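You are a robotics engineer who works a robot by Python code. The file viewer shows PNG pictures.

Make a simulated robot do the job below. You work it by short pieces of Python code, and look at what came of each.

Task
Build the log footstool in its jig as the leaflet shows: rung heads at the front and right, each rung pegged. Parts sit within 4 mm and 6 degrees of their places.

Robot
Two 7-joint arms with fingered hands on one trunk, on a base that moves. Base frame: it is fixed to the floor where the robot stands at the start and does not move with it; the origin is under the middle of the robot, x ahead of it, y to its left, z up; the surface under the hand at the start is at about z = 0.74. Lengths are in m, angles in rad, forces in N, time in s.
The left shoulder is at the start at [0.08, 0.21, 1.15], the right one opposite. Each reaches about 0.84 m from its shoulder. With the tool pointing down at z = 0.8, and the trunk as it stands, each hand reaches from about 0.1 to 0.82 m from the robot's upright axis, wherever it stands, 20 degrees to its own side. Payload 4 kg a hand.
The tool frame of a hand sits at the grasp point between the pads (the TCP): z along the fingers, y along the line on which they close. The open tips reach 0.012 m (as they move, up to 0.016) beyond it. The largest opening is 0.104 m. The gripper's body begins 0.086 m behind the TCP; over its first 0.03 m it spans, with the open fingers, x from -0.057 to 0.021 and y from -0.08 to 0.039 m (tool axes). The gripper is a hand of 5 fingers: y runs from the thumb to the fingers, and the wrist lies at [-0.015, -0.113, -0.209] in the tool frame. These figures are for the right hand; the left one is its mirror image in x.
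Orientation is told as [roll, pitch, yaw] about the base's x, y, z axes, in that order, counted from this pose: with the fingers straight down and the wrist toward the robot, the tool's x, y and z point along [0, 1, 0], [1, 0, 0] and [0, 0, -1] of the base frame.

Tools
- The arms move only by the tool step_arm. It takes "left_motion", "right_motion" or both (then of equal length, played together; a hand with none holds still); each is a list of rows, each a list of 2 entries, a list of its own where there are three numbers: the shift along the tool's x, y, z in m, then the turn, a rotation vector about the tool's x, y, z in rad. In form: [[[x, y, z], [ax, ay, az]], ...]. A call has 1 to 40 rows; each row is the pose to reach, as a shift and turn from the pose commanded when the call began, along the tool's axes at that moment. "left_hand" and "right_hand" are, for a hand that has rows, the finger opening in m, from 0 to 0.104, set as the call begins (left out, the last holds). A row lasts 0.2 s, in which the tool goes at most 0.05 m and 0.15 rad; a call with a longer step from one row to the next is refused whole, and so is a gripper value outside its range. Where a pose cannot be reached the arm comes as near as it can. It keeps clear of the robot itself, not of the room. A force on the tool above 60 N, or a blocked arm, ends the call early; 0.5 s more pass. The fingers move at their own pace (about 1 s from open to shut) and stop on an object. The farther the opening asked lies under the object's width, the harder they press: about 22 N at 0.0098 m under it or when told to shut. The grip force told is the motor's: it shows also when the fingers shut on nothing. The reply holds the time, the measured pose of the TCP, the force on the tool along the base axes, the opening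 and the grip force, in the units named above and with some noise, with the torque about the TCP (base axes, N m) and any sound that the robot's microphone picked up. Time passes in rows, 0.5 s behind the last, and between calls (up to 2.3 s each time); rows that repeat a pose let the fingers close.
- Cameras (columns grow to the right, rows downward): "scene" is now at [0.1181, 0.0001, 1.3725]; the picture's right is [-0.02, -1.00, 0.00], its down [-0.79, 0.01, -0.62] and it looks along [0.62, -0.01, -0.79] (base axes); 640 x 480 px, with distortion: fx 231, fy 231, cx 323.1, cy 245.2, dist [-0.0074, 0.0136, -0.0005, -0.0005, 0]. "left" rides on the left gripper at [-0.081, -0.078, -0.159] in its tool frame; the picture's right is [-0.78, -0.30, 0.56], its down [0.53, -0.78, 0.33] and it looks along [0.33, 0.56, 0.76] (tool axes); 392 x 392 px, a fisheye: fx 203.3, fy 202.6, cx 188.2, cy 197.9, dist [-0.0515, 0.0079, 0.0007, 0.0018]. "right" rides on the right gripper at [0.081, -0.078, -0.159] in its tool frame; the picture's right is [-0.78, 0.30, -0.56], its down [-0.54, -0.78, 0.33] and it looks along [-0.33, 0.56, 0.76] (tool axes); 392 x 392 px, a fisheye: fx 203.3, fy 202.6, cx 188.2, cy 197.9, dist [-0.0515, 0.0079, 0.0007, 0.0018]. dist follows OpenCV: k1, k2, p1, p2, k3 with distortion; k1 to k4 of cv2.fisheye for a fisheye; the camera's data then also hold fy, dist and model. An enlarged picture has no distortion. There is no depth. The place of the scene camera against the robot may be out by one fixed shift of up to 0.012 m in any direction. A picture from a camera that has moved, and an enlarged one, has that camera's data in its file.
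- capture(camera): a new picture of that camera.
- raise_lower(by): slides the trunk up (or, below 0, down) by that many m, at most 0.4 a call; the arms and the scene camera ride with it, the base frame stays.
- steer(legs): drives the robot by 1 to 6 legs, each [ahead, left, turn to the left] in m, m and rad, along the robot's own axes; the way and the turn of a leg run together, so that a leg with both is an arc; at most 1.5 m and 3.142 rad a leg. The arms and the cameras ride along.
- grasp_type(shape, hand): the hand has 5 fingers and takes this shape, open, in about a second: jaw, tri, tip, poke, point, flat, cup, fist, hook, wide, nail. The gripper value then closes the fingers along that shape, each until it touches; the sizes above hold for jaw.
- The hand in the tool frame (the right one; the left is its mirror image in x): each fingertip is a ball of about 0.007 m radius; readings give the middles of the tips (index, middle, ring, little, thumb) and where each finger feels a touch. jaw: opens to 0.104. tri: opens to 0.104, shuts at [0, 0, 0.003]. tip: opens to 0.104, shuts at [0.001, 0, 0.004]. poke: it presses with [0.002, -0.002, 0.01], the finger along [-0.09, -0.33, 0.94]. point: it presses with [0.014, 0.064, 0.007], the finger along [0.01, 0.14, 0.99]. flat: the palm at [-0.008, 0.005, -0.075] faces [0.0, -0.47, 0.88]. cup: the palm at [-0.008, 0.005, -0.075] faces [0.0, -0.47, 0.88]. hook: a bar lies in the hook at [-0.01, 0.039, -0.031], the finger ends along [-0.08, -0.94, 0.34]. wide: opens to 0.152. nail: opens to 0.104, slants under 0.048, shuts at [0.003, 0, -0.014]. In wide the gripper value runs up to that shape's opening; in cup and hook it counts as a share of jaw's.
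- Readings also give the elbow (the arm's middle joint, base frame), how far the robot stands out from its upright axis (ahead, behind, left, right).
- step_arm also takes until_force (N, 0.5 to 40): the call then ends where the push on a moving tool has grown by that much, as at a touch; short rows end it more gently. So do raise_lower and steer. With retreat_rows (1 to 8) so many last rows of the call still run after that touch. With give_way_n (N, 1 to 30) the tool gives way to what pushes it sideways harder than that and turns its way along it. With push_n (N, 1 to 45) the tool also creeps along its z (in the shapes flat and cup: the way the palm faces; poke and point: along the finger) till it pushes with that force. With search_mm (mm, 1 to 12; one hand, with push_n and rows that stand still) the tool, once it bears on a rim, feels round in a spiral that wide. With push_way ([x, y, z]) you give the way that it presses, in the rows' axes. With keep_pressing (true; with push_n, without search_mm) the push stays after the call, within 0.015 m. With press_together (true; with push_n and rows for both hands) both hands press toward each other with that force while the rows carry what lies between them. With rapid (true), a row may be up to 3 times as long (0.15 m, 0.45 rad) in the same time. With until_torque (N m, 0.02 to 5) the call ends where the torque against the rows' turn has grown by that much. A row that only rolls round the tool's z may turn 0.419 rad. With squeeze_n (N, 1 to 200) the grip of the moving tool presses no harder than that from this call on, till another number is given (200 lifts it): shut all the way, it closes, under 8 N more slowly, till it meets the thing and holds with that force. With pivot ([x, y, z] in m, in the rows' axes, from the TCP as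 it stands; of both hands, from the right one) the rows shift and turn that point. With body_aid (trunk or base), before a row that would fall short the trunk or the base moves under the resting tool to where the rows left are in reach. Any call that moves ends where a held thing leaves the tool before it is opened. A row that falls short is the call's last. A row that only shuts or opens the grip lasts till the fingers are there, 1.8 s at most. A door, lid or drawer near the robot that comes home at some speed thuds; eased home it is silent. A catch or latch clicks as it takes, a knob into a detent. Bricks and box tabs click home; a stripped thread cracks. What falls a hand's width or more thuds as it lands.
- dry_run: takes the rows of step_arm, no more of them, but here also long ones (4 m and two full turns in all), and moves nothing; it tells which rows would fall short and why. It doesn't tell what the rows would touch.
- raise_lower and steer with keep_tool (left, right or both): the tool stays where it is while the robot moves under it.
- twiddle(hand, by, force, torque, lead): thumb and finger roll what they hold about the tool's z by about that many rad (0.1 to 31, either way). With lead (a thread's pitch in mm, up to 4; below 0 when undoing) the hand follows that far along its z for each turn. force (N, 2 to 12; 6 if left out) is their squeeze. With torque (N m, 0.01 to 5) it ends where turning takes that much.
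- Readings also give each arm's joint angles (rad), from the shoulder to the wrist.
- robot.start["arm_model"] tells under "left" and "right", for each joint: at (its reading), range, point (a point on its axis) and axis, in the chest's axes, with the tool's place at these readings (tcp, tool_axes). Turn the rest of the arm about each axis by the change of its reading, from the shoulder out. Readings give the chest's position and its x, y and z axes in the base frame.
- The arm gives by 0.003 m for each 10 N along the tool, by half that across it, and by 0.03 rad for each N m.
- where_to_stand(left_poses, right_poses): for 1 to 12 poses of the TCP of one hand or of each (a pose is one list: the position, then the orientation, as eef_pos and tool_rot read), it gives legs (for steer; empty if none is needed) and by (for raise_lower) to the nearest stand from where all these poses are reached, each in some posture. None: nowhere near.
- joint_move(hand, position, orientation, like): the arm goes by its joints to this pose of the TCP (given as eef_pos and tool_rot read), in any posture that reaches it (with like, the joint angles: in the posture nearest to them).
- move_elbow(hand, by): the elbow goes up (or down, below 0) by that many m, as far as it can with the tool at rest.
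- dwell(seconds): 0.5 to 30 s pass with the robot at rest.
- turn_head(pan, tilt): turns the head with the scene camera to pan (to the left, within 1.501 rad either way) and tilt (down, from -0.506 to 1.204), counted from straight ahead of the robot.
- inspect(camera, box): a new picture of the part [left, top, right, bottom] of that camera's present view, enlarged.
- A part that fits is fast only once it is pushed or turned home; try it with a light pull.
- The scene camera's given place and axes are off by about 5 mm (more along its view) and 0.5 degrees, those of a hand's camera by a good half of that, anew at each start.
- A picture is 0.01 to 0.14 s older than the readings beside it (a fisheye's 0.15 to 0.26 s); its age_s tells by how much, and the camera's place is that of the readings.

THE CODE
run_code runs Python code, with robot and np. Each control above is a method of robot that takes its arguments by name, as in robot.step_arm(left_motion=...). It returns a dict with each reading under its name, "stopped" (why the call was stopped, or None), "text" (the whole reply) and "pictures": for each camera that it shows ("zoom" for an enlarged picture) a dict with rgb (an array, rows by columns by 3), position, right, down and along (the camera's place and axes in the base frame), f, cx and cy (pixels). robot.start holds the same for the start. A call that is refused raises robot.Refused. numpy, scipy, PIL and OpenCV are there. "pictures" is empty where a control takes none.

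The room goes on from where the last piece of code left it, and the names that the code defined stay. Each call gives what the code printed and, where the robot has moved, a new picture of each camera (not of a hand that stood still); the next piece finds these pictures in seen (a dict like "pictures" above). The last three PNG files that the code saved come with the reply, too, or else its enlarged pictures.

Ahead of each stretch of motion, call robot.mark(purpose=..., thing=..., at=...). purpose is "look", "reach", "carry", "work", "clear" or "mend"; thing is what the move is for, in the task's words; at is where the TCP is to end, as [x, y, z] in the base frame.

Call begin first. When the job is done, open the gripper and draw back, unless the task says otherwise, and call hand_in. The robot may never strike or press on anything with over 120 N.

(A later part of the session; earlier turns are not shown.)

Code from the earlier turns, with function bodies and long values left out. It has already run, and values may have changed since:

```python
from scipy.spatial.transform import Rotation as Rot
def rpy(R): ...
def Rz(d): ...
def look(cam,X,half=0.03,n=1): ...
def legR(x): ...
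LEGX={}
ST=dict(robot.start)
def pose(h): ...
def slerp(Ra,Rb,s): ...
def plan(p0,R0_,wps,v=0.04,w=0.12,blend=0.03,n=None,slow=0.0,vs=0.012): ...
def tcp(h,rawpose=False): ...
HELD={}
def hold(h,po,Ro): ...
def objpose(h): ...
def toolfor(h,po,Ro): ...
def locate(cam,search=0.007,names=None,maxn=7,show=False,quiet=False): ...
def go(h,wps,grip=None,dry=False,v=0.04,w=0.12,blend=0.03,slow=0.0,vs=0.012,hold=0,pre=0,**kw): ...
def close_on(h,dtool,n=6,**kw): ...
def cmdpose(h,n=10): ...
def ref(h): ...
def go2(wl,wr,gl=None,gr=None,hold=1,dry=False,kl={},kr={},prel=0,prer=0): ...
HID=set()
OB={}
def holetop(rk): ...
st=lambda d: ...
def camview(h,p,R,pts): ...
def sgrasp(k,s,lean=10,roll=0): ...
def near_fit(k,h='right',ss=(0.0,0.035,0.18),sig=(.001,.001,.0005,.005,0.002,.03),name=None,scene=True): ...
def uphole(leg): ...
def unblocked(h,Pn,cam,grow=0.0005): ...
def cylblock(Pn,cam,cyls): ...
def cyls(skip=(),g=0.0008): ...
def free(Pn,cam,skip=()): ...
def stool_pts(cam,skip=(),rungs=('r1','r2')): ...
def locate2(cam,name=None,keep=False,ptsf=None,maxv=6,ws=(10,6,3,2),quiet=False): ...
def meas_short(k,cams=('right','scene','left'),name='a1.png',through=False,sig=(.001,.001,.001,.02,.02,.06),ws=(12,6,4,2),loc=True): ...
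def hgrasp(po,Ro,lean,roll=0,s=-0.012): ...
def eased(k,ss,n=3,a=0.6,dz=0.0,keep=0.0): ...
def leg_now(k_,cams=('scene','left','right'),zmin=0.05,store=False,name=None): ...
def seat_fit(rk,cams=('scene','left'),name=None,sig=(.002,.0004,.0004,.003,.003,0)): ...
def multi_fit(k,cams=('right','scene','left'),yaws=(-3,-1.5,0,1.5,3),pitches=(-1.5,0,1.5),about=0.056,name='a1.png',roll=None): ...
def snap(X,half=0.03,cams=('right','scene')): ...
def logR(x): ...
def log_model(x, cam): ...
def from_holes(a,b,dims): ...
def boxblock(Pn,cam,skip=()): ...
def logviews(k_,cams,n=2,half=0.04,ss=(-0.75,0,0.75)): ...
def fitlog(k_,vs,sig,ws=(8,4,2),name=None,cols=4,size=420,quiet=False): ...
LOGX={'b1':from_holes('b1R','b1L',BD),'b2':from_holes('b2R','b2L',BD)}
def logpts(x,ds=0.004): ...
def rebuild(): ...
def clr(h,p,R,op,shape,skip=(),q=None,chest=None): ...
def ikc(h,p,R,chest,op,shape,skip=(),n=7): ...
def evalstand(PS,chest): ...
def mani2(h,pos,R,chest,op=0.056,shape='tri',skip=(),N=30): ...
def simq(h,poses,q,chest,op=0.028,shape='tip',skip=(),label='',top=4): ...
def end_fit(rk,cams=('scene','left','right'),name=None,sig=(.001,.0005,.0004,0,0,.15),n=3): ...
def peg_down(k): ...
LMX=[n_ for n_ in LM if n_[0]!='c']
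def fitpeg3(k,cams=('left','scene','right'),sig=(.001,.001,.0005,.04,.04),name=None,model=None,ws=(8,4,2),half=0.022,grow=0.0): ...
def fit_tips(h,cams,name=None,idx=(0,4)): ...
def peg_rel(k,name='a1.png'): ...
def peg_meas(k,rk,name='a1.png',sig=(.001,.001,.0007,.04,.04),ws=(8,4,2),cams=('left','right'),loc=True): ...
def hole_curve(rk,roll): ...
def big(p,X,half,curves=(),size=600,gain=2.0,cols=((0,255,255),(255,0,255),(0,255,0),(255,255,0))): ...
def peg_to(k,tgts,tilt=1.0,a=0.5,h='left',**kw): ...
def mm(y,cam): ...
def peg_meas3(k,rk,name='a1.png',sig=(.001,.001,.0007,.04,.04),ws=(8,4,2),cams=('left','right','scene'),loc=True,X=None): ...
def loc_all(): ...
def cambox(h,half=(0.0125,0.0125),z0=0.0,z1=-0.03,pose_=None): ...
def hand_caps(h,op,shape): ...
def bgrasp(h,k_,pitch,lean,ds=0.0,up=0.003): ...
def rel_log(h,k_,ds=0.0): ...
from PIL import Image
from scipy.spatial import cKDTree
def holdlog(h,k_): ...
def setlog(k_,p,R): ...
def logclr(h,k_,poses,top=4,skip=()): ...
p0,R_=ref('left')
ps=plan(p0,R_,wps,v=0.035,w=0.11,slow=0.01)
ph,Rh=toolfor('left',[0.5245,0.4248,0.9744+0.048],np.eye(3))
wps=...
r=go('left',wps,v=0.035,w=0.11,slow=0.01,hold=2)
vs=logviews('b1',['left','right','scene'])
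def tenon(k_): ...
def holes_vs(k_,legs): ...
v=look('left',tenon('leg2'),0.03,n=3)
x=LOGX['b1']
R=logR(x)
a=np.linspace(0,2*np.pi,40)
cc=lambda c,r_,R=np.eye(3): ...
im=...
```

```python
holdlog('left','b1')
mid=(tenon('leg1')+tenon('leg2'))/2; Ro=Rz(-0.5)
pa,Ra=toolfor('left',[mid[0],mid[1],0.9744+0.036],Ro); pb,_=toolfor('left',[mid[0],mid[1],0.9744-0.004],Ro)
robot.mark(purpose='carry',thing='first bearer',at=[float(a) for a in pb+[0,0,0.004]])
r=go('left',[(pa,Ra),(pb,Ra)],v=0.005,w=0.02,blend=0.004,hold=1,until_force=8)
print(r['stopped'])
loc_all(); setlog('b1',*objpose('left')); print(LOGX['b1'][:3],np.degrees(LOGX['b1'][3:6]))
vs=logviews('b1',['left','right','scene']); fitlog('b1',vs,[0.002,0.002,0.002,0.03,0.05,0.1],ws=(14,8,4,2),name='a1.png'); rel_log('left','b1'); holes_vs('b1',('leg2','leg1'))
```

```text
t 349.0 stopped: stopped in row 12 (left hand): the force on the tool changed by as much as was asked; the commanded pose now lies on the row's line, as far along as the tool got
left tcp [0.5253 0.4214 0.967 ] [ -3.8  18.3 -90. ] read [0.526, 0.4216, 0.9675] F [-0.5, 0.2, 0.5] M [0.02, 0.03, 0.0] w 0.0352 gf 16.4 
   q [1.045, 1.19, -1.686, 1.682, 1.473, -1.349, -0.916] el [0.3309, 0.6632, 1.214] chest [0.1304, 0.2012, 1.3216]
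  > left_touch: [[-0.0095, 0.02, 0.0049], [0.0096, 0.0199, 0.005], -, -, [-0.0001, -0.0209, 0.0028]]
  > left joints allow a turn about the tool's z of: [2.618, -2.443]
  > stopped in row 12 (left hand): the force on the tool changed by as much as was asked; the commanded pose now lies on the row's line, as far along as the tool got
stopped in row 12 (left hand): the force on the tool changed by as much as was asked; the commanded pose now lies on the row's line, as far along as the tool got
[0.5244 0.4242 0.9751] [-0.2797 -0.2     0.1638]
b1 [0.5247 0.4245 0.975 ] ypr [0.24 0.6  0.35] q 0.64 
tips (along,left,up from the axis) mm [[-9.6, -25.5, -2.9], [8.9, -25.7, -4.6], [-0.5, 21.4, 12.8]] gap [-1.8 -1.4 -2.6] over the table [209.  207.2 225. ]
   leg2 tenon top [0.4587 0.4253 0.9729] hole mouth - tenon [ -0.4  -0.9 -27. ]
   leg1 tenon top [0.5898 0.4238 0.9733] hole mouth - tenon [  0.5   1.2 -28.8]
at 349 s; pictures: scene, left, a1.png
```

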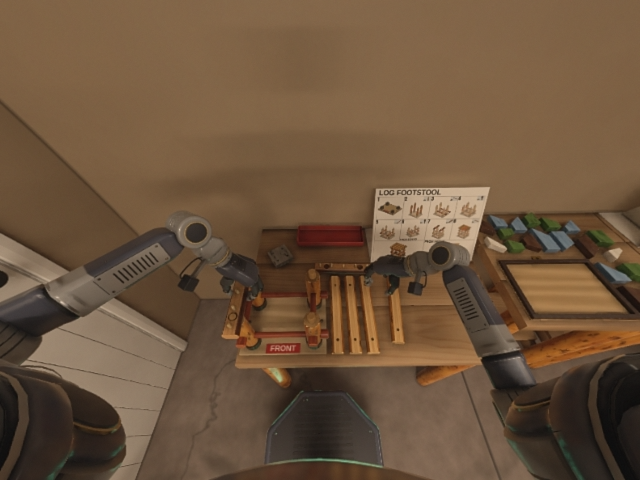

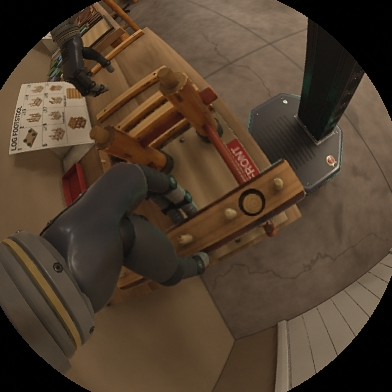

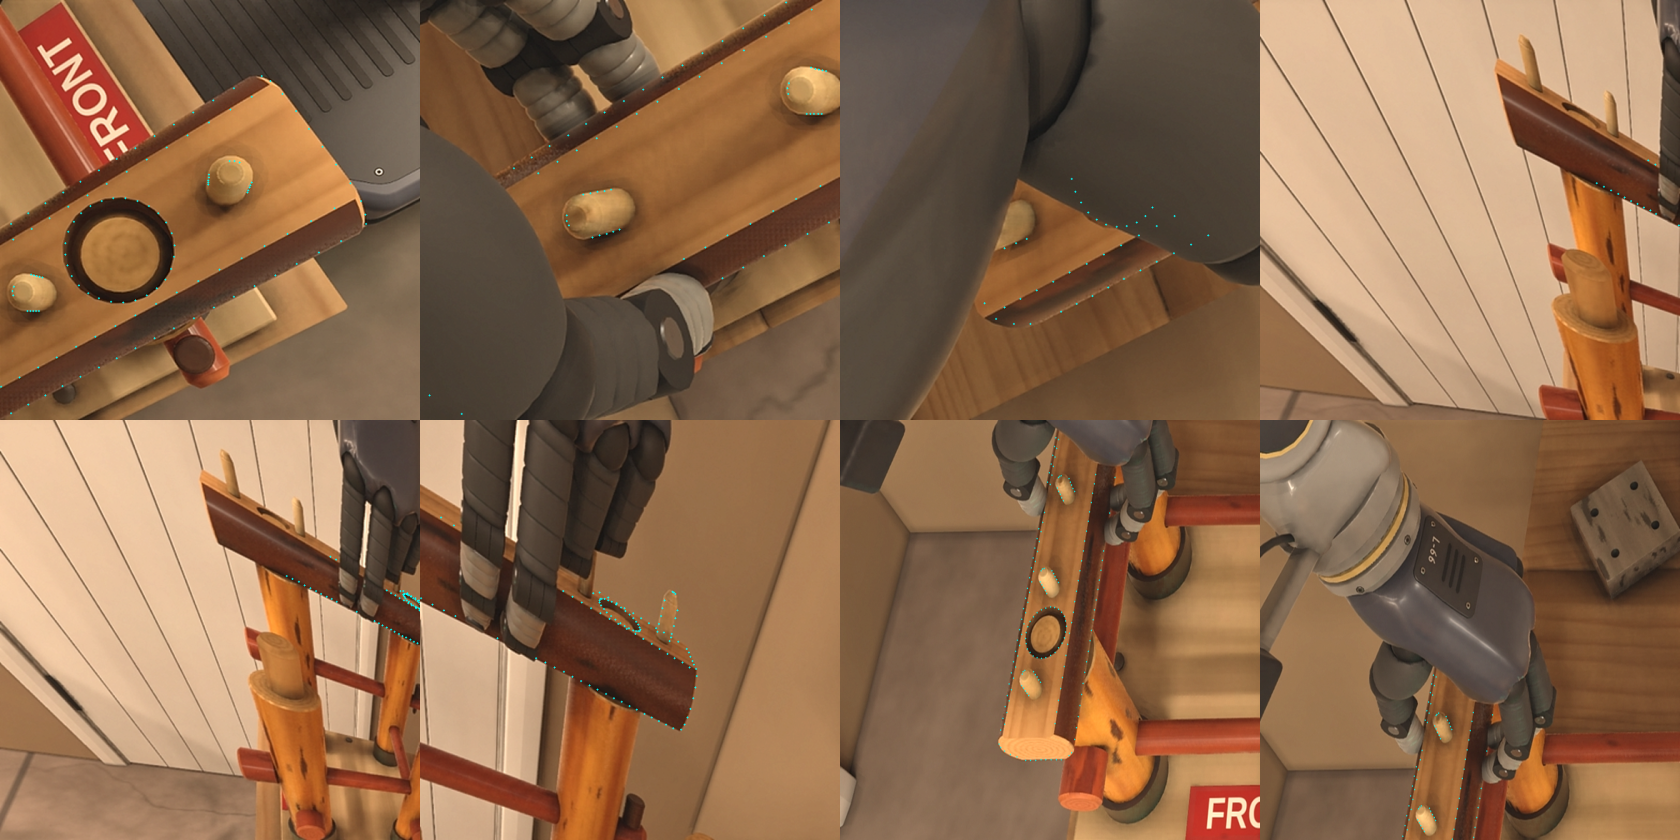

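```python
vs=logviews('b2',['right','scene']); fitlog('b2',vs,[0.002,0.002,0.0005,0.02,0,0],name='a1.png'); rebuild()
q=ST['right_joint angles']; ch=ST['chest position']
for pitch in (-5,0,5,10):
  for lean in (5,10,15):
    for ds in (0,0.005):
        pg,Rg=bgrasp('right','b2',pitch,lean,ds,up=0.001)
        p0,R_=ref('right'); ps=plan(p0,R_,[(pg+[0,-0.01,0.09],Rg),(pg+[0,0,0.04],Rg),(pg,Rg)])
        simq('right',ps,q,ch,0.052,'tri',('b2',),f'{pitch} {lean} {ds}',5)
```

```text
b2 [0.7359 0.1131 0.7705] ypr [87.84  0.    0.  ] q 0.69 
-5 5 0 13 rows err 0.0001 margin 0.69 q [ 0.17  0.58 -0.97  0.72 -0.05 -0.52  0.95] el [ 0.36 -0.05  1.07] [(-2, 's2', 'thumbtip', 12), (6, 'table', 'thumbtip', 12), (7, 's1', 'thumbtip', 12), (15, 'leg3', 'cam', 11), (24, 'pFR', 'cam', 12)]
-5 5 0.005 13 rows err 0.0001 margin 0.68 q [ 0.15  0.59 -0.97  0.72 -0.06 -0.52  0.97] el [ 0.36 -0.05  1.07] [(2, 's2', 'thumbtip', 12), (3, 's1', 'thumbtip', 12), (6, 'table', 'thumbtip', 12), (12, 'leg3', 'cam', 11), (21, 'pFR', 'cam', 12)]
-5 10 0 13 rows err 0.0001 margin 0.69 q [ 0.21  0.57 -0.95  0.73  0.08 -0.44  0.84] el [ 0.35 -0.06  1.06] [(-3, 's2', 'thumbtip', 12), (6, 'table', 'thumbtip', 12), (7, 's1', 'thumbtip', 12), (25, 'leg3', 'cam', 11), (39, 'pFR', 'cam', 12)]
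-5 10 0.005 13 rows err 0.0001 margin 0.69 q [ 0.2   0.57 -0.95  0.72  0.06 -0.44  0.86] el [ 0.35 -0.06  1.06] [(2, 's2', 'thumbtip', 12), (3, 's1', 'thumbtip', 12), (6, 'table', 'thumbtip', 12), (22, 'leg3', 'cam', 11), (35, 'pFR', 'cam', 12)]
-5 15 0 13 rows err 0.0001 margin 0.68 q [ 0.26  0.56 -0.95  0.72  0.26 -0.36  0.68] el [ 0.35 -0.06  1.06] [(-3, 's2', 'thumbtip', 12), (6, 'table', 'thumbtip', 12), (7, 's1', 'thumbtip', 12), (38, 'leg3', 'cam', 11), (39, 's3', 'curl3', 12)]
-5 15 0.005 13 rows err 0.0001 margin 0.68 q [ 0.24  0.56 -0.95  0.71  0.25 -0.36  0.71] el [ 0.35 -0.06  1.06] [(1, 's2', 'thumbtip', 12), (3, 's1', 'thumbtip', 12), (6, 'table', 'thumbtip', 12), (34, 'leg3', 'cam', 11), (41, 's3', 'curl3', 12)]
0 5 0 13 rows err 0.0001 margin 0.64 q [ 0.15  0.65 -1.    0.67  0.16 -0.57  0.84] el [ 0.38 -0.05  1.08] [(-2, 's2', 'thumbtip', 12), (7, 'table', 'tip1', 12), (8, 's1', 'thumbtip', 12), (28, 'leg3', 'cam', 11), (36, 'pFR', 'cam', 12)]
0 5 0.005 13 rows err 0.0001 margin 0.63 q [ 0.13  0.66 -1.    0.67  0.15 -0.57  0.86] el [ 0.38 -0.05  1.08] [(3, 's1', 'thumbtip', 12), (3, 's2', 'thumbtip', 12), (6, 'table', 'tip1', 12), (25, 'leg3', 'cam', 11), (33, 'pFR', 'cam', 12)]
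0 10 0 13 rows err 0.0001 margin 0.65 q [ 0.2   0.63 -0.99  0.68  0.28 -0.51  0.74] el [ 0.37 -0.06  1.07] [(-2, 's2', 'thumbtip', 12), (6, 'table', 'tip1', 12), (8, 's1', 'thumbtip', 12), (37, 'leg3', 'cam', 11), (45, 's3', 'curl3', 12)]
0 10 0.005 13 rows err 0.0001 margin 0.64 q [ 0.18  0.64 -0.99  0.67  0.27 -0.51  0.76] el [ 0.37 -0.06  1.07] [(3, 's1', 'thumbtip', 12), (3, 's2', 'thumbtip', 12), (6, 'table', 'tip1', 12), (33, 'leg3', 'cam', 12), (46, 'pFR', 'cam', 12)]
0 15 0 13 rows err 0.0001 margin 0.64 q [ 0.24  0.62 -0.99  0.68  0.44 -0.44  0.61] el [ 0.37 -0.07  1.07] [(-2, 's2', 'thumbtip', 12), (5, 'table', 'tip1', 12), (8, 's1', 'thumbtip', 12), (41, 's3', 'curl3', 12), (48, 'leg3', 'cam', 11)]
0 15 0.005 13 rows err 0.0001 margin 0.63 q [ 0.22  0.63 -0.99  0.67  0.43 -0.44  0.63] el [ 0.37 -0.06  1.07] [(3, 's1', 'thumbtip', 12), (3, 's2', 'thumbtip', 12), (5, 'table', 'tip1', 12), (43, 's3', 'curl3', 12), (44, 'leg3', 'cam', 12)]
5 5 0 13 rows err 0.0001 margin 0.57 q [ 0.11  0.72 -1.02  0.6   0.34 -0.62  0.73] el [ 0.39 -0.05  1.09] [(0, 's2', 'thumbtip', 12), (4, 'table', 'tip1', 12), (9, 's1', 'thumbtip', 12), (42, 'leg3', 'cam', 11), (49, 'pFR', 'cam', 12)]
5 5 0.005 13 rows err 0.0001 margin 0.56 q [ 0.1   0.72 -1.02  0.59  0.34 -0.62  0.75] el [ 0.4  -0.05  1.09] [(4, 's2', 'thumbtip', 12), (4, 'table', 'tip1', 12), (5, 's1', 'thumbtip', 12), (40, 'leg3', 'cam', 11), (46, 'pFR', 'cam', 12)]
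5 10 0 13 rows err 0.0001 margin 0.58 q [ 0.16  0.7  -1.01  0.61  0.45 -0.57  0.64] el [ 0.39 -0.06  1.09] [(0, 's2', 'thumbtip', 12), (3, 'table', 'tip1', 12), (9, 's1', 'thumbtip', 12), (47, 's3', 'curl3', 12), (50, 'leg3', 'cam', 12)]
5 10 0.005 13 rows err 0.0001 margin 0.57 q [ 0.14  0.7  -1.    0.6   0.45 -0.57  0.66] el [ 0.39 -0.05  1.09] [(3, 'table', 'tip1', 12), (4, 's2', 'thumbtip', 12), (5, 's1', 'thumbtip', 12), (47, 'leg3', 'cam', 12), (49, 's3', 'curl3', 12)]
5 15 0 13 rows err 0.0001 margin 0.57 q [ 0.2   0.69 -1.    0.61  0.6  -0.51  0.53] el [ 0.38 -0.06  1.08] [(0, 's2', 'thumbtip', 12), (2, 'table', 'tip1', 12), (9, 's1', 'thumbtip', 12), (43, 's3', 'curl3', 12), (55, 'leaflet', 'palm', 12)]
5 15 0.005 13 rows err 0.0001 margin 0.57 q [ 0.18  0.69 -0.99  0.6   0.59 -0.51  0.54] el [ 0.38 -0.06  1.08] [(2, 'table', 'tip1', 12), (4, 's2', 'thumbtip', 12), (5, 's1', 'thumbtip', 12), (45, 's3', 'curl3', 12), (57, 'leg3', 'cam', 12)]
10 5 0 13 rows err 0.0001 margin 0.46 q [ 0.06  0.79 -1.01  0.49  0.52 -0.67  0.62] el [ 0.41 -0.04  1.1 ] [(1, 's2', 'thumbtip', 12), (1, 'table', 'tip1', 12), (10, 's1', 'thumbtip', 12), (53, 's3', 'curl3', 12), (57, 'leg3', 'cam', 12)]
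10 5 0.005 13 rows err 0.0001 margin 0.45 q [ 0.04  0.79 -1.01  0.48  0.51 -0.66  0.63] el [ 0.41 -0.04  1.1 ] [(1, 'table', 'tip1', 12), (5, 's2', 'thumbtip', 12), (6, 's1', 'thumbtip', 12), (55, 'leg3', 'cam', 12), (55, 's3', 'curl3', 12)]
10 10 0 13 rows err 0.0001 margin 0.48 q [ 0.1   0.77 -1.    0.51  0.61 -0.62  0.54] el [ 0.41 -0.05  1.1 ] [(1, 's2', 'thumbtip', 12), (1, 'table', 'tip1', 12), (10, 's1', 'thumbtip', 12), (49, 's3', 'curl3', 12), (57, 'leaflet', 'palm', 12)]
10 10 0.005 13 rows err 0.0001 margin 0.47 q [ 0.09  0.77 -0.99  0.5   0.61 -0.62  0.56] el [ 0.41 -0.04  1.1 ] [(1, 'table', 'tip1', 12), (5, 's2', 'thumbtip', 12), (6, 's1', 'thumbtip', 12), (51, 's3', 'curl3', 12), (58, 'tray', 'finger0', 12)]
10 15 0 13 rows err 0.0002 margin 0.48 q [ 0.14  0.75 -0.98  0.51  0.74 -0.58  0.44] el [ 0.4  -0.05  1.1 ] [(0, 'table', 'tip1', 12), (1, 's2', 'thumbtip', 12), (10, 's1', 'thumbtip', 12), (45, 's3', 'curl3', 12), (51, 'leaflet', 'palm', 12)]
10 15 0.005 13 rows err 0.0002 margin 0.47 q [ 0.13  0.75 -0.98  0.51  0.73 -0.58  0.46] el [ 0.4  -0.05  1.1 ] [(0, 'table', 'tip1', 12), (5, 's2', 'thumbtip', 12), (6, 's1', 'thumbtip', 12), (47, 's3', 'curl3', 12), (56, 'leaflet', 'palm', 12)]
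at 349 s; pictures: scene, a1.png
```

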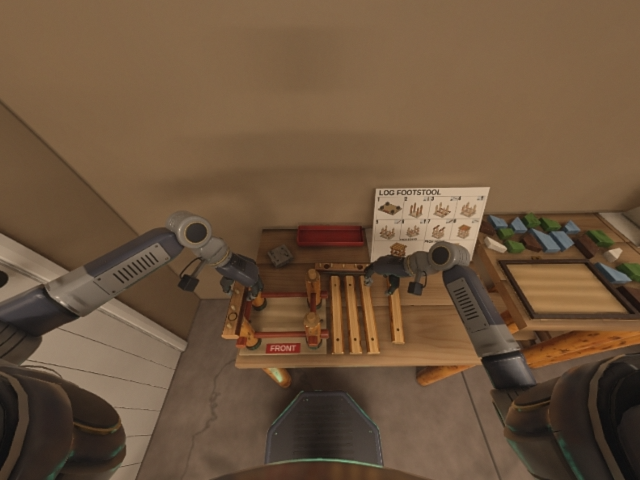

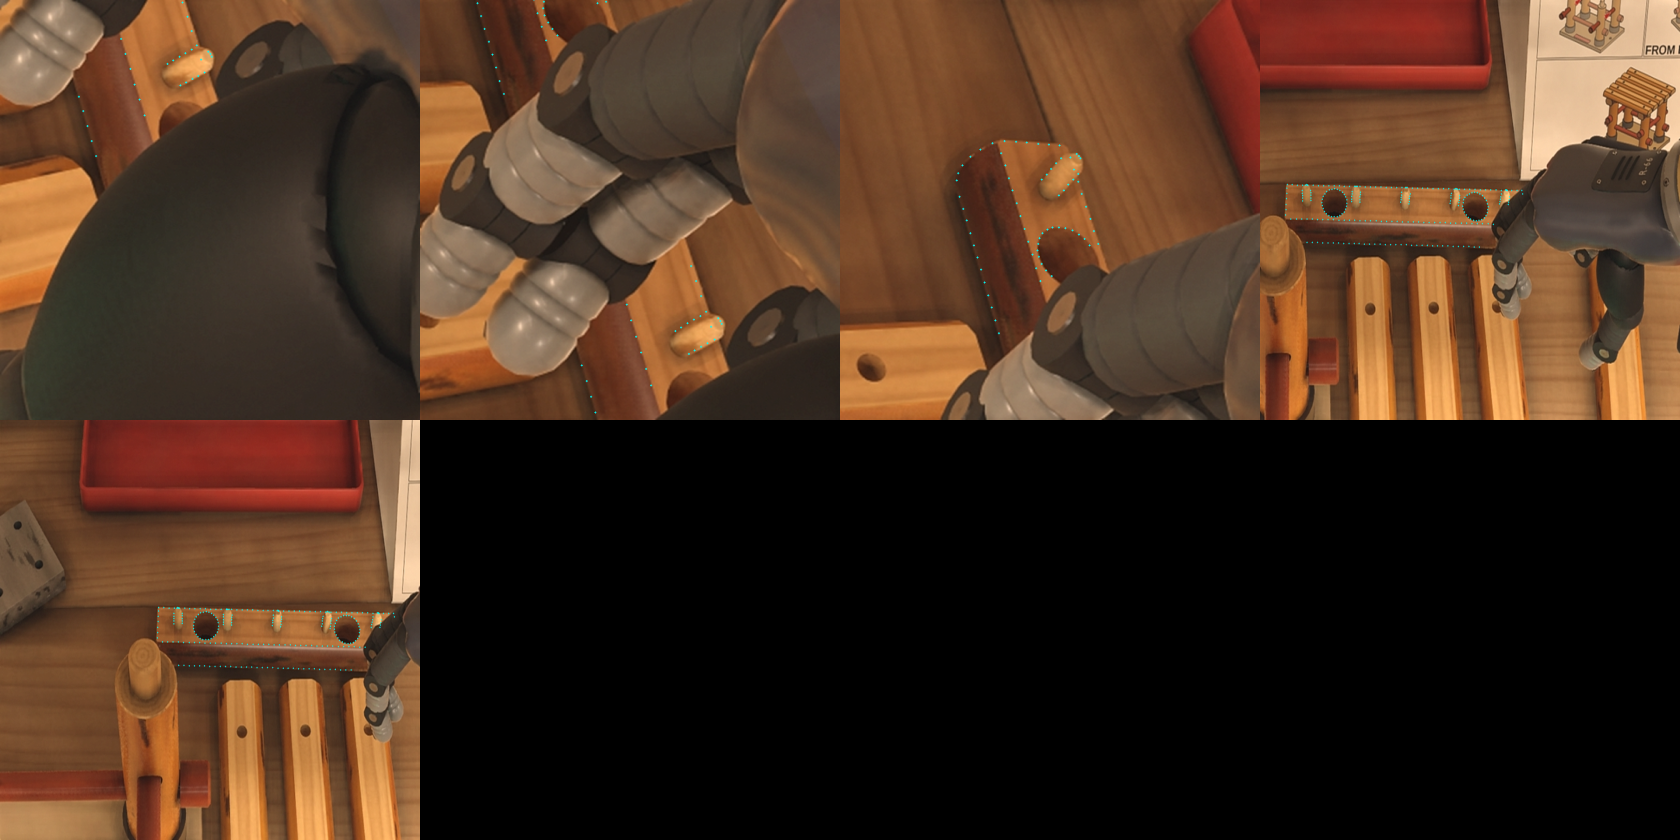

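```python
pg,Rg=bgrasp('right','b2',5,6,0.005,up=0.002)
pl,Rl=ref('left'); pr,Rr_=ref('right')
wl=[(pl+[0,0,0.06],Rl),(np.array([0.525,0.53,1.07]),Rl)]
wr=[(pg+[-0.03,-0.015,0.10],slerp(Rr_,Rg,0.8)),(pg+[0,0,0.06],Rg),(pg+[0,0,0.028],Rg)]
simq('left',plan(pl,Rl,wl),ST['left_joint angles'],ch,0.06,'tri',(),'left',4); simq('right',plan(pr,Rr_,wr),q,ch,0.052,'tri',(),'right',4)
camview('left',*wl[-1],{'d%d'%i:[0.525+0.046*i,0.425,0.994] for i in (-2,-1,0,1,2)})
robot.mark(purpose='reach',thing='second bearer',at=[float(a) for a in pg])
r=go2(wl,wr,gl=0.06,gr=0.052,hold=2,prel=2,kl=dict(v=0.03),kr=dict(v=0.035))
print(r['stopped'])
HID.update(['b2L','b2R']) if False else None
locate('scene',quiet=True); locate('right'); print(tcp('right')[0],ref('right')[0],pg); rel_log('right','b2',0.005)
```

```text
left 7 rows err 0.0002 margin 0.4 q [ 1.25  1.39 -1.47  1.63  1.72 -1.61 -1.15] el [0.28 0.7  1.27] [(10, 'b1', 'tip1', 0), (36, 'leg1', 'curl3', 0), (44, 'leg2', 'tip0', 0), (83, 'r3', 'tip1', 0)]
right 12 rows err 0.0001 margin 0.71 q [ 0.18  0.71 -1.02  0.74  0.33 -0.72  0.73] el [ 0.39 -0.06  1.09] [(14, 'b2', 'tip1', 11), (24, 's1', 'thumbtip', 11), (24, 's2', 'thumbtip', 11), (32, 'table', 'tip1', 11)]
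cam [0.454 0.552 1.25 ] {'d-2': ([232, 130], 81, []), 'd-1': ([205, 148], 53, []), 'd0': ([178, 166], 34, []), 'd1': ([154, 183], 37, ['finger0']), 'd2': ([133, 198], 55, ['curl1', 'palm'])}
t 352.3 stopped: None
left tcp [0.5255 0.5317 1.0693] [ -3.8  18.2 -89.9] read [0.5255, 0.5319, 1.0685] F [0.2, -0.2, 0.0] M [0.0, 0.01, -0.03] w 0.0592 gf 0.1 
   q [1.244, 1.382, -1.464, 1.637, 1.712, -1.613, -1.148] el [0.2804, 0.6973, 1.2674] chest [0.1304, 0.2025, 1.3231]
right tcp [0.737  0.118  0.7907] [ 6.3  4.8 -2.2] read [0.7383, 0.1195, 0.789] F [0.4, -0.2, 0.5] M [0.06, 0.0, 0.03] w 0.0505 gf 0.0 
   q [0.195, 0.696, -1.018, 0.763, 0.326, -0.721, 0.726] el [0.3896, -0.0571, 1.0853] chest [0.1304, 0.2025, 1.3231]
  > left joints allow a turn about the tool's z of: [2.269, -2.269]
  > right joints allow a turn about the tool's z of: [0.873, -1.047]
None
  located right ['b2L', 's1b', 's2b', 's3b'] [-0.7  0.2 -1.3] [ 1.7  0.4 -0.1] err [0.01 0.01 0.02 0.02]
    tcp [0.7362 0.1184 0.7894] minus given [-0.7  0.5 -1.4] minus read [-2.1 -1.1  0.4] rot-read [ 0.2  0.1 -0. ]
[0.7362 0.1184 0.7894] [0.7345 0.1172 0.7886] [0.7366 0.1178 0.7607]
tips (along,left,up from the axis) mm [[9.2, -32.4, 28.2], [-8.1, -32.1, 25.8], [-0.1, 33.4, 33.3]] gap [15.5 13.7 19.7] over the table [35.8 33.3 40.8]
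at 352 s; pictures: scene, right, left, 7614_zoom.png, 7616_zoom.png, 7617_zoom.png
```

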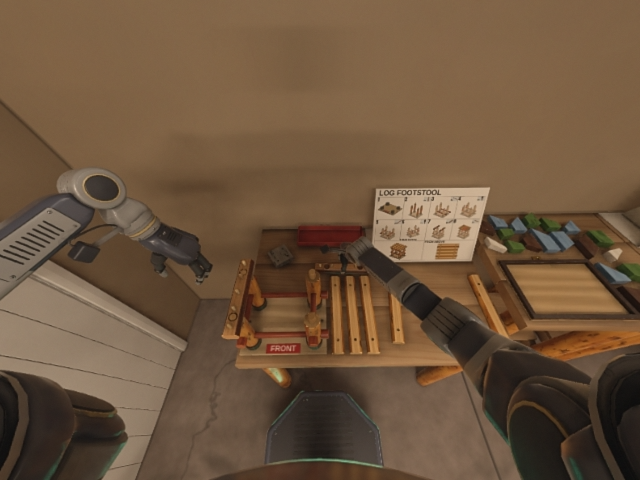

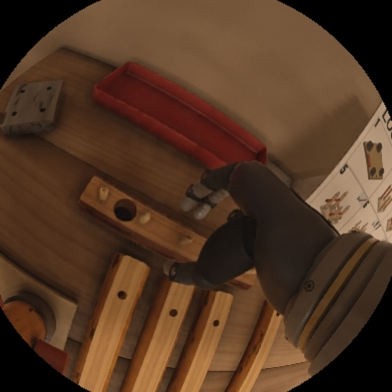

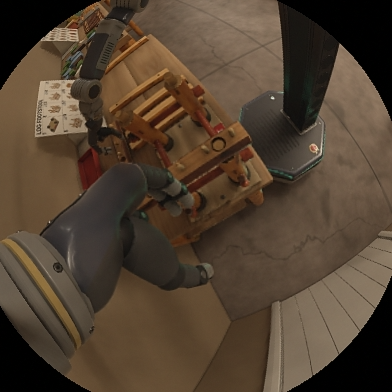

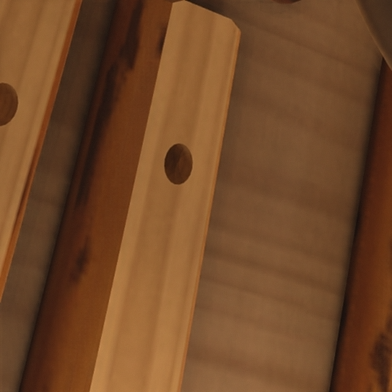

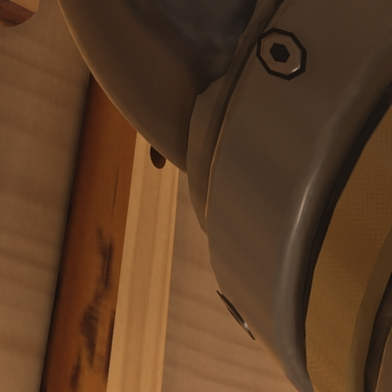

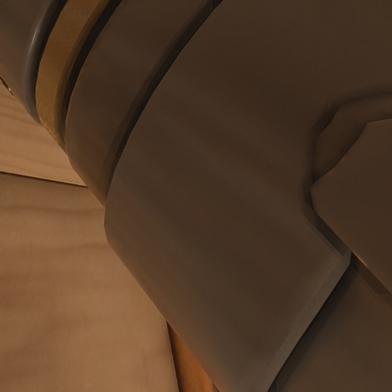

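```python
pt=pg+[-0.0006,-0.0003,-0.001]
r=go('right',[(pt,Rg)],v=0.01,hold=1,until_force=4)
if r['stopped'] is None:
    locate('scene',quiet=True); locate('right'); d=rel_log('right','b2',0.005)
    off=(d[0,1]+d[1,1])/2+d[2,1]
    if abs(off)<0.005:
        r=close_on('right',[0,0,0],n=3,squeeze_n=16)
        HID.update(['b2L','b2R'])
        locate('scene',quiet=True); locate('right',names=LMX); locate2('right',keep=True,ws=(6,3,2))
        vs=logviews('b2',['right','left','scene']); fitlog('b2',vs,[0.002,0.002,0.001,0.02,0.02,0.1],name='a1.png'); rel_log('right','b2')
```

```text
t 354.1 stopped: None
right tcp [0.7369 0.119  0.7594] [ 5.8  4.9 -2.1] read [0.7367, 0.1187, 0.7581] F [0.1, 0.3, -0.4] M [-0.01, -0.04, -0.01] w 0.0505 gf 0.0 
   q [0.12, 0.707, -1.002, 0.611, 0.337, -0.614, 0.731] el [0.3918, -0.0464, 1.0853] chest [0.1304, 0.2026, 1.3231]
  > right joints allow a turn about the tool's z of: [0.698, -0.175]
  located right ['b2L', 's1b', 's2b', 's3b'] [-0.9 -1.  -0. ] [ 0.8  0.5 -1.1] err [0.01 0.02 0.05 0.03]
    tcp [0.7359 0.1181 0.7593] minus given [-1.  -0.9 -0.1] minus read [-0.8 -0.6  1.2] rot-read [ 0.9 -0.4 -0.2]
tips (along,left,up from the axis) mm [[8.9, -32.0, -1.9], [-8.5, -31.7, -4.2], [-0.5, 33.8, 3.3]] gap [4.6 4.5 6.4] over the table [ 5.7  3.4 10.8]
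t 356.2 stopped: None
right tcp [0.7368 0.1188 0.7591] [ 5.8  4.9 -2.1] read [0.7366, 0.1186, 0.7577] F [0.7, 0.3, 0.4] M [-0.01, 0.0, -0.04] w 0.0359 gf 15.6 
   q [0.12, 0.707, -1.002, 0.611, 0.335, -0.614, 0.733] el [0.3918, -0.0464, 1.0853] chest [0.1305, 0.2025, 1.3231]
  > right_touch: [[0.0096, 0.0196, 0.0036], [-0.009, 0.0196, 0.0041], -, -, [-0.0001, -0.0212, 0.0023]]
  > right joints allow a turn about the tool's z of: [0.698, -0.175]
  located right ['s1b', 's2b', 's3b'] [-0.7 -1.2 -0. ] [-0.   0.5 -1.6] err [0.01 0.03 0.02]
    tcp [0.7359 0.1175 0.759 ] minus given [-0.9 -1.3 -0. ] minus read [-0.7 -1.1  1.3] rot-read [ 1.5 -2.3 -0.3]
  located2 right 32 pts 1 views q 0.91 [-0.8 -1.7  3.7] [ -0.5 -10.   -1.5] ('tcp', array([0.7376, 0.1169, 0.7634]), 'minus read', array([ 1. , -1.7,  5.7]))
b2 [0.7372 0.1128 0.769 ] ypr [87.51  0.84 -1.06] q 0.54 
tips (along,left,up from the axis) mm [[13.9, -24.9, 3.6], [-4.0, -24.6, 1.6], [4.4, 26.4, 8.7]] gap [-2.3 -2.9  0.3] over the table [ 9.8  8.1 14.2]
at 356 s; pictures: scene, right, a1.png
```

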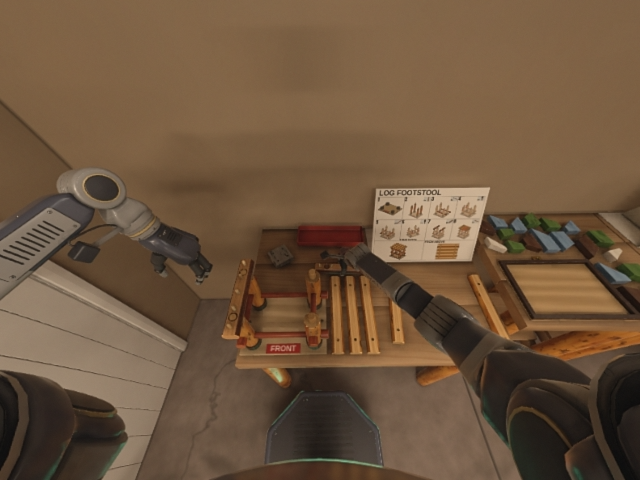

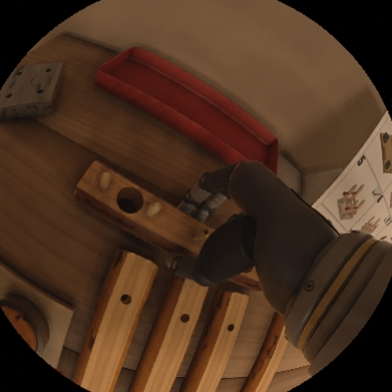

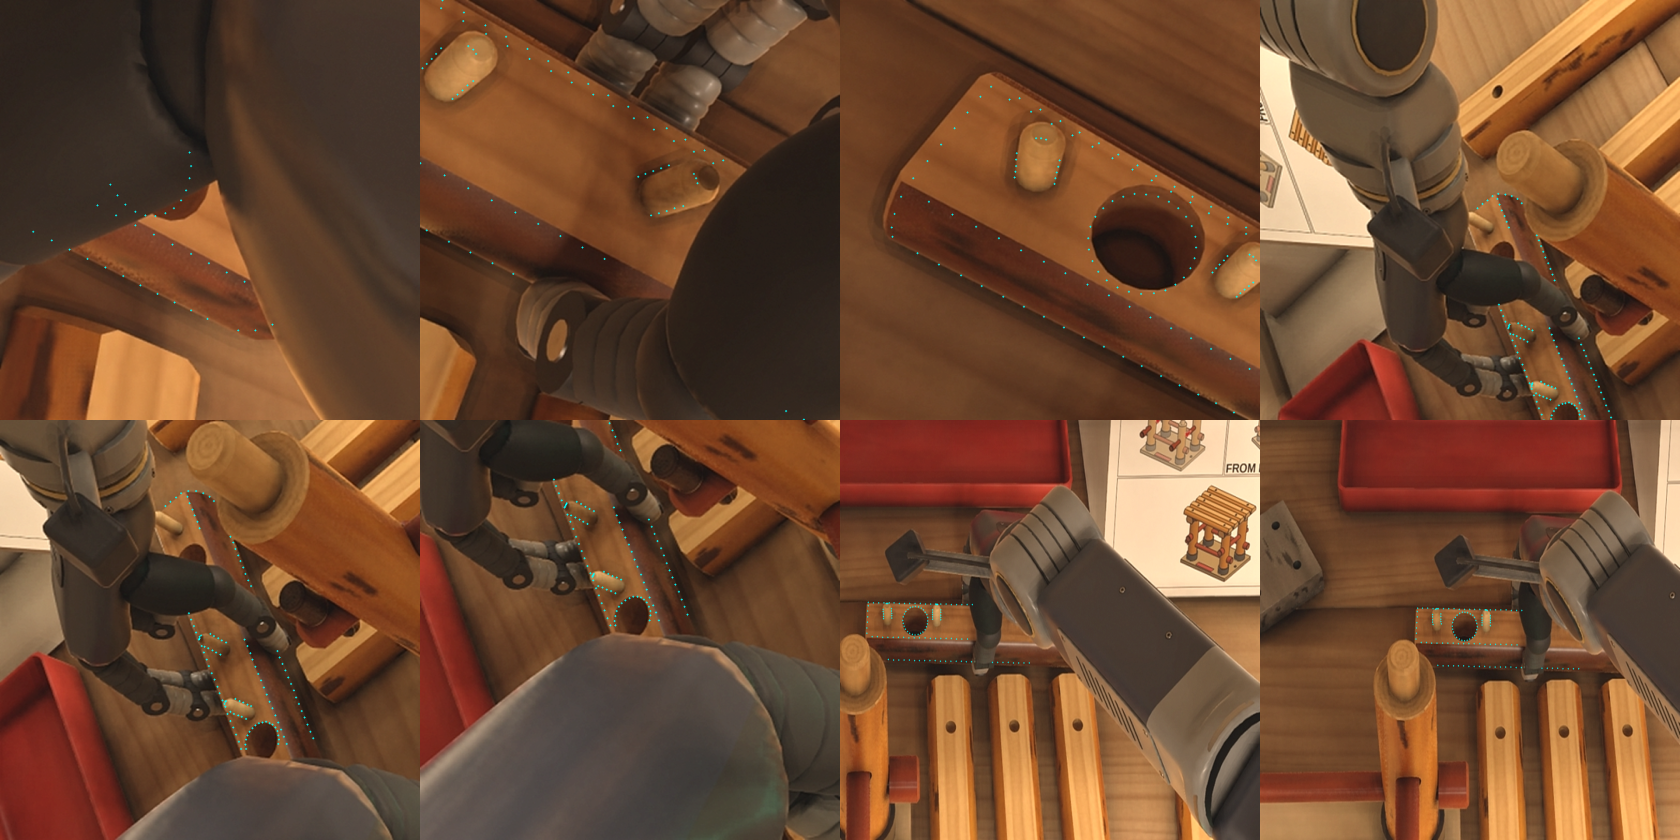

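```python
locate('scene',quiet=True); locate('right',names=LMX); locate2('left')
LOGX['b2'][:6]=[0.7359,0.1131,0.7706,np.radians(87.84),0,0]
vs=logviews('b2',['right','scene']); fitlog('b2',vs,[0.002,0.002,0.0003,0.02,0.003,0.02],name='a1.png'); rel_log('right','b2')
holdlog('right','b2'); vs=logviews('b1',['left','scene']); fitlog('b1',vs,[0.002,0.002,0.001,0.02,0.02,0.03],name='a2.png'); rebuild()
p0,R_=ref('right')
ph,Rh=toolfor('right',[0.5248,0.226,0.9744+0.048],Rz(180))
wps=[(p0+[0.0,0,0.04],R_),(p0+[-0.01,0,0.20],slerp(R_,Rh,0.1)),(np.array([0.68,0.13,1.04]),slerp(R_,Rh,0.35)),(ph+[0,0,0.028],Rh),(ph,Rh)]
ps=plan(p0,R_,wps,v=0.035,w=0.11,slow=0.01); print(ph,rpy(Rh))
simq('right',ps,ST['right_joint angles'],ST['chest position'],0.04,'tri',('b2',),'carry',6); logclr('right','b2',ps,6)
go('right',wps,dry=True,v=0.035,w=0.11,slow=0.01)
```

```text
located right ['s1b', 's2b', 's3b'] [-0.7 -1.2 -0. ] [-0.   0.5 -1.6] err [0.01 0.03 0.02]
    tcp [0.7359 0.1175 0.759 ] minus given [-0.9 -1.3 -0. ] minus read [-0.7 -1.1  1.3] rot-read [ 1.5 -2.3 -0.3]
  located2 left 521 pts 3 views q 0.78 [-1.6 -3.6  0.9] [ 4.6 -0.5 -0.6] ('tcp', array([0.524 , 0.5289, 1.0702]), 'minus read', array([-1.6, -3. ,  1.6]))
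b2 [0.7347 0.1132 0.7715] ypr [87.62  0.08 -1.31] q 0.67 
tips (along,left,up from the axis) mm [[13.9, -25.5, -3.8], [-4.0, -25.1, -5.5], [4.6, 25.7, 2.2]] gap [-1.7 -1.8 -1.7] over the table [ 5.2  3.5 10.1]
b1 [0.5244 0.4244 0.9762] ypr [ 0.27  0.24 -0.34] q 0.81 
[0.5205 0.2268 1.0099] [0.1031 0.1087 1.5743]
carry 22 rows err 0.0001 margin 0.47 q [ 0.34  0.84 -1.15  1.6   1.17 -1.5  -0.53] el [ 0.41 -0.1   1.12] [(12, 's2', 'thumbtip', 0), (14, 's1', 'thumbtip', 0), (16, 'table', 'tip1', 0), (43, 'leg3', 'cam', 0), (50, 'leg4', 'tip0', 21), (58, 'pFR', 'cam', 0)]
  held part [(np.float64(12.7), 'table', 0), (np.float64(13.5), 's3', 0), (np.float64(15.9), 's2', 0), (np.float64(18.2), 's1', 0), (np.float64(19.5), 'leg3', 21), (np.float64(19.5), 'leg4', 21)]
22 rows; every row is in reach
at 356 s; pictures: scene, a1.png, a2.png
```

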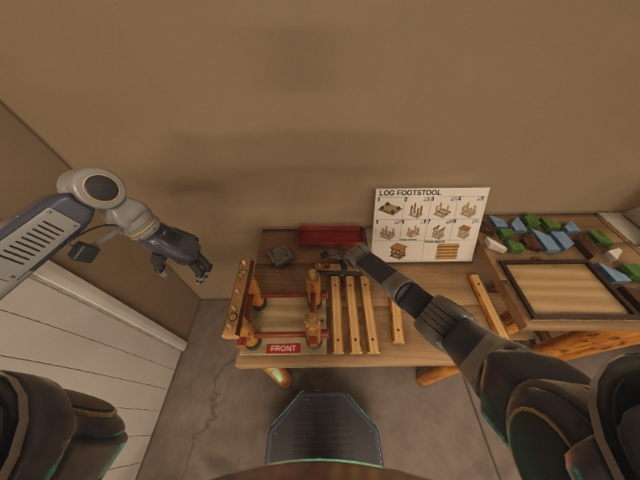

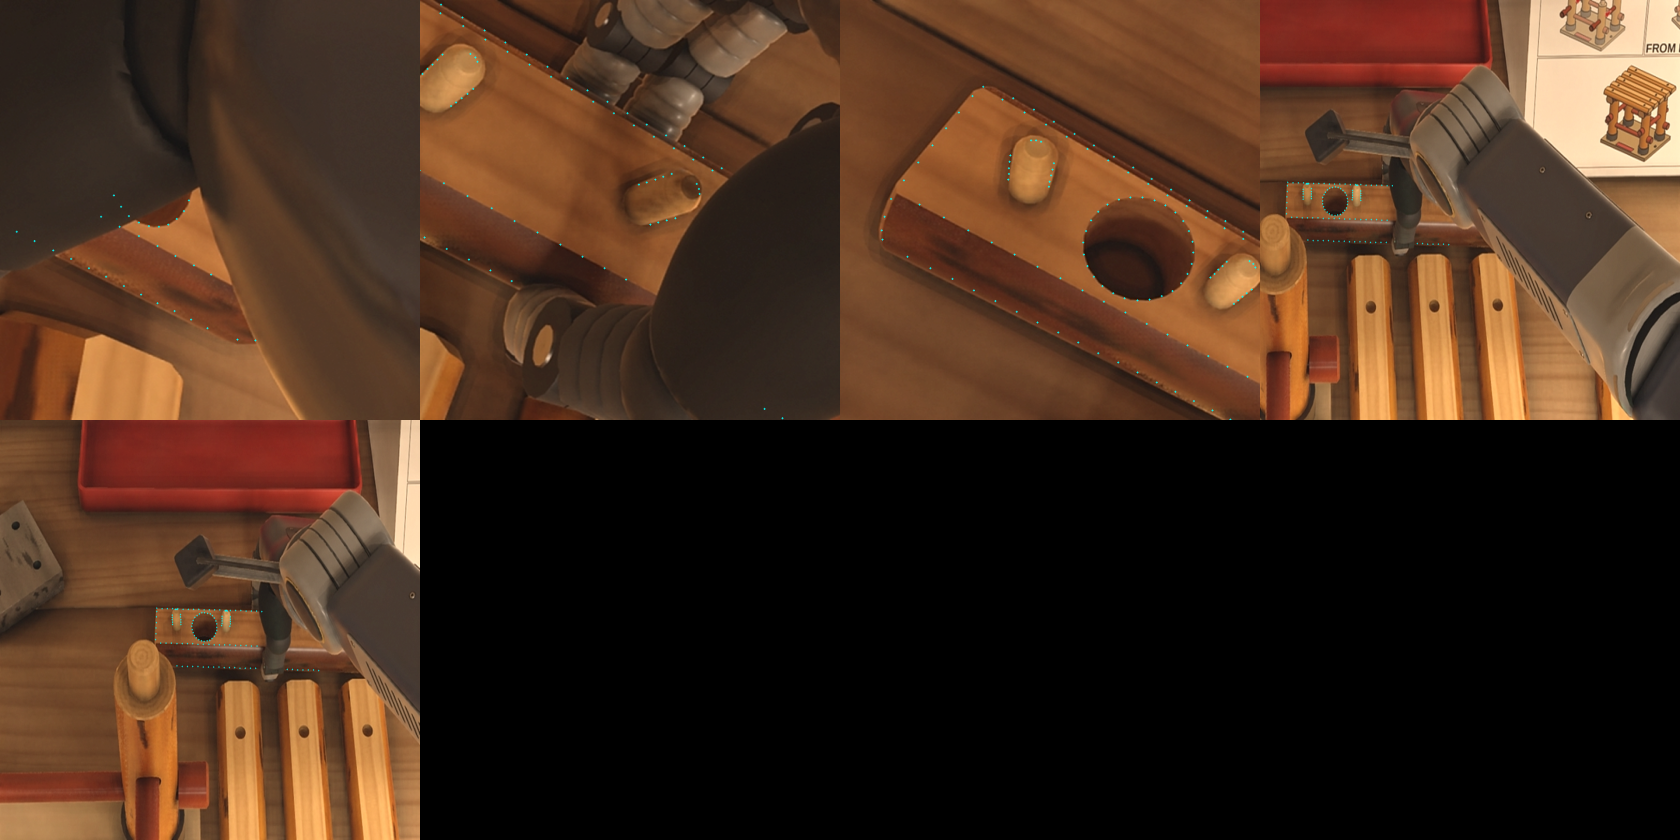

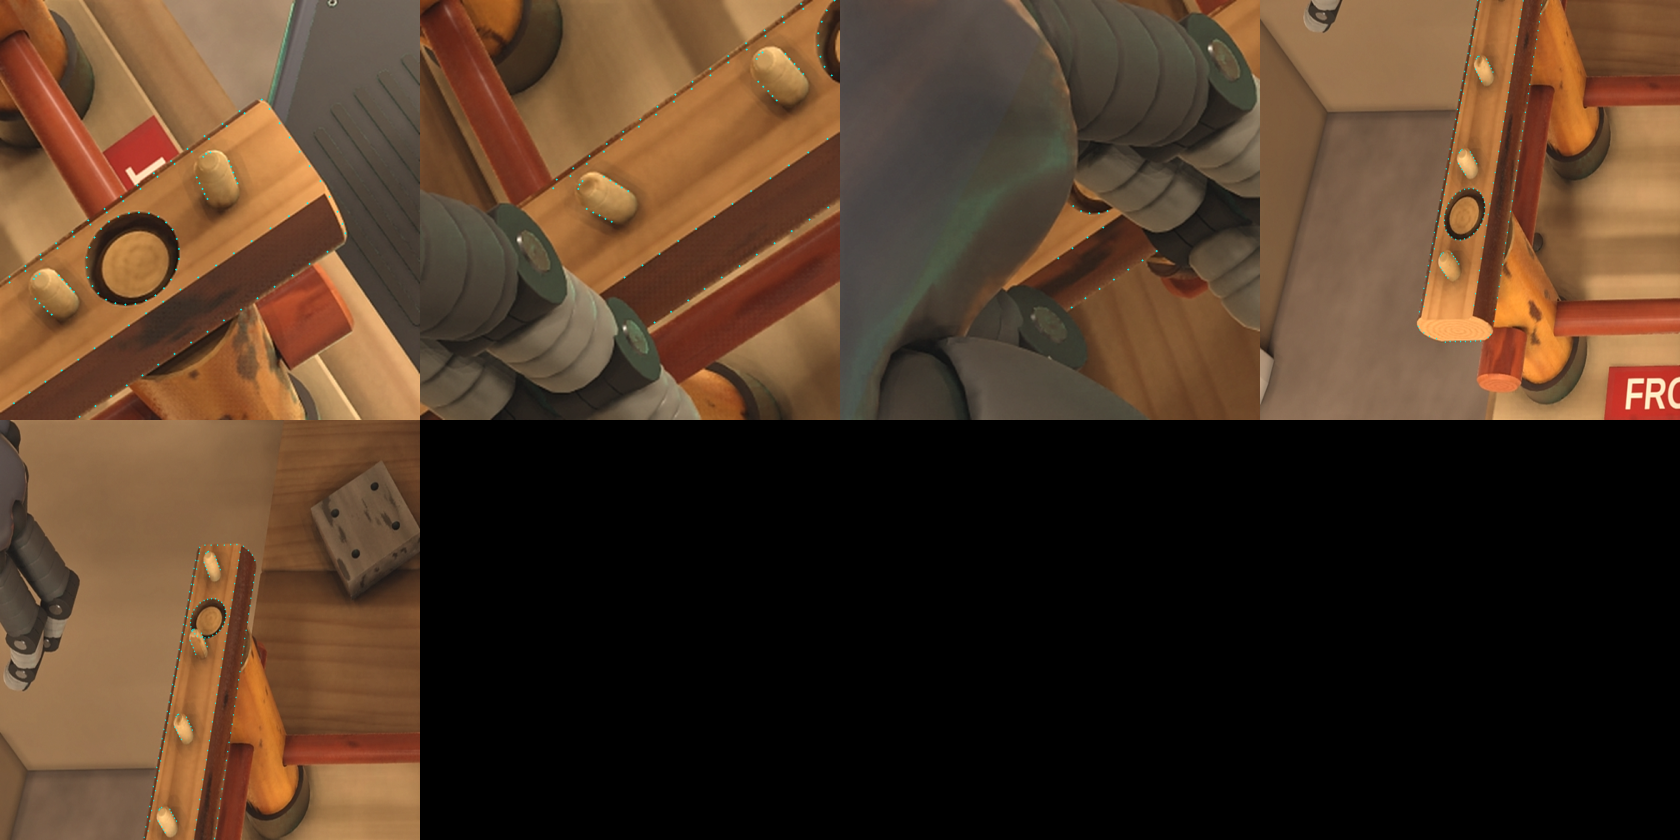

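```python
robot.mark(purpose='carry',thing='second bearer',at=[float(a) for a in ph])
r=go('right',wps,v=0.035,w=0.11,slow=0.01,hold=2)
print(r['stopped'])
setlog('b2',*objpose('right')); 
locate('scene',quiet=True); locate2('left'); locate('right',names=LMX); locate2('right',keep=True,ws=(6,3,2))
setlog('b2',*objpose('right')); print(LOGX['b2'][:3],np.degrees(LOGX['b2'][3:6]))
vs=logviews('b2',['right','left','scene']); fitlog('b2',vs,[0.002,0.002,0.002,0.03,0.05,0.1],ws=(14,8,4,2),name='a1.png'); rel_log('right','b2')
for k_ in ['leg3','leg4']: leg_now(k_,store=True)
holes_vs('b2',('leg3','leg4'))
```

```text
t 361.1 stopped: None
right tcp [0.5203 0.2272 1.0102] [ 6.3  6.3 90.1] read [0.5226, 0.2286, 1.0106] F [0.8, -0.4, -1.9] M [-0.04, 0.01, -0.01] w 0.0354 gf 15.8 
   q [0.346, 0.836, -1.136, 1.604, 1.169, -1.51, -0.524] el [0.4065, -0.0988, 1.1145] chest [0.1302, 0.2026, 1.3229]
  > right_touch: [[0.009, 0.02, 0.0037], [-0.0093, 0.0198, 0.004], -, -, [0.0005, -0.0203, 0.0031]]
  > right joints allow a turn about the tool's z of: [1.745, -2.443]
None
  located2 left 502 pts 3 views q 0.78 [-1.7 -3.6  1. ] [ 4.4 -0.7 -0.2] ('tcp', array([0.5239, 0.5289, 1.0703]), 'minus read', array([-1.7, -3.1,  1.7]))
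  located right ['s1f', 's2f', 's3f', 's1b', 's2b', 's3b'] [0.4 0.8 0.2] [-0.5  0.1  2.1] err [0.11 0.2  0.07 0.04 0.12 0.06]
    tcp [0.5206 0.228  1.0103] minus given [0.2 0.9 0.2] minus read [-2.  -0.6 -0.3] rot-read [-1.8  0.6 -0.4]
  located2 right 408 pts 4 views q 0.7 [0.9 1.7 0.1] [-3.   1.3  2.4] ('tcp', array([0.5208, 0.2285, 1.01  ]), 'minus read', array([-1.8, -0.1, -0.6]))
[0.5253 0.2278 1.0225] [-179.9969   -0.4379    0.2083]
b2 [0.525  0.2278 1.0223] ypr [-180.58   -1.47    2.55] q 0.77 
tips (along,left,up from the axis) mm [[13.6, -26.1, -2.9], [-4.3, -25.9, -4.3], [4.6, 25.1, 1.3]] gap [-1.3 -1.3 -2.4] over the table [255.6 253.8 261.9]
leg3 base-cup [0.  0.9] z 0.7572 tilt [0.27 0.02] top-cup [ 0.1 -0.1] 0.8
leg4 base-cup [ 0.1 -0. ] z 0.7579 tilt [-0.05 -0.04] top-cup [-0.1  0.2] 0.88
   leg3 tenon top [0.5909 0.2252 0.9727] hole mouth - tenon [-0.7  0.6 18.1]
   leg4 tenon top [0.4588 0.2257 0.9734] hole mouth - tenon [-0.5  1.5 20.8]
at 361 s; pictures: scene, right, a1.png
```

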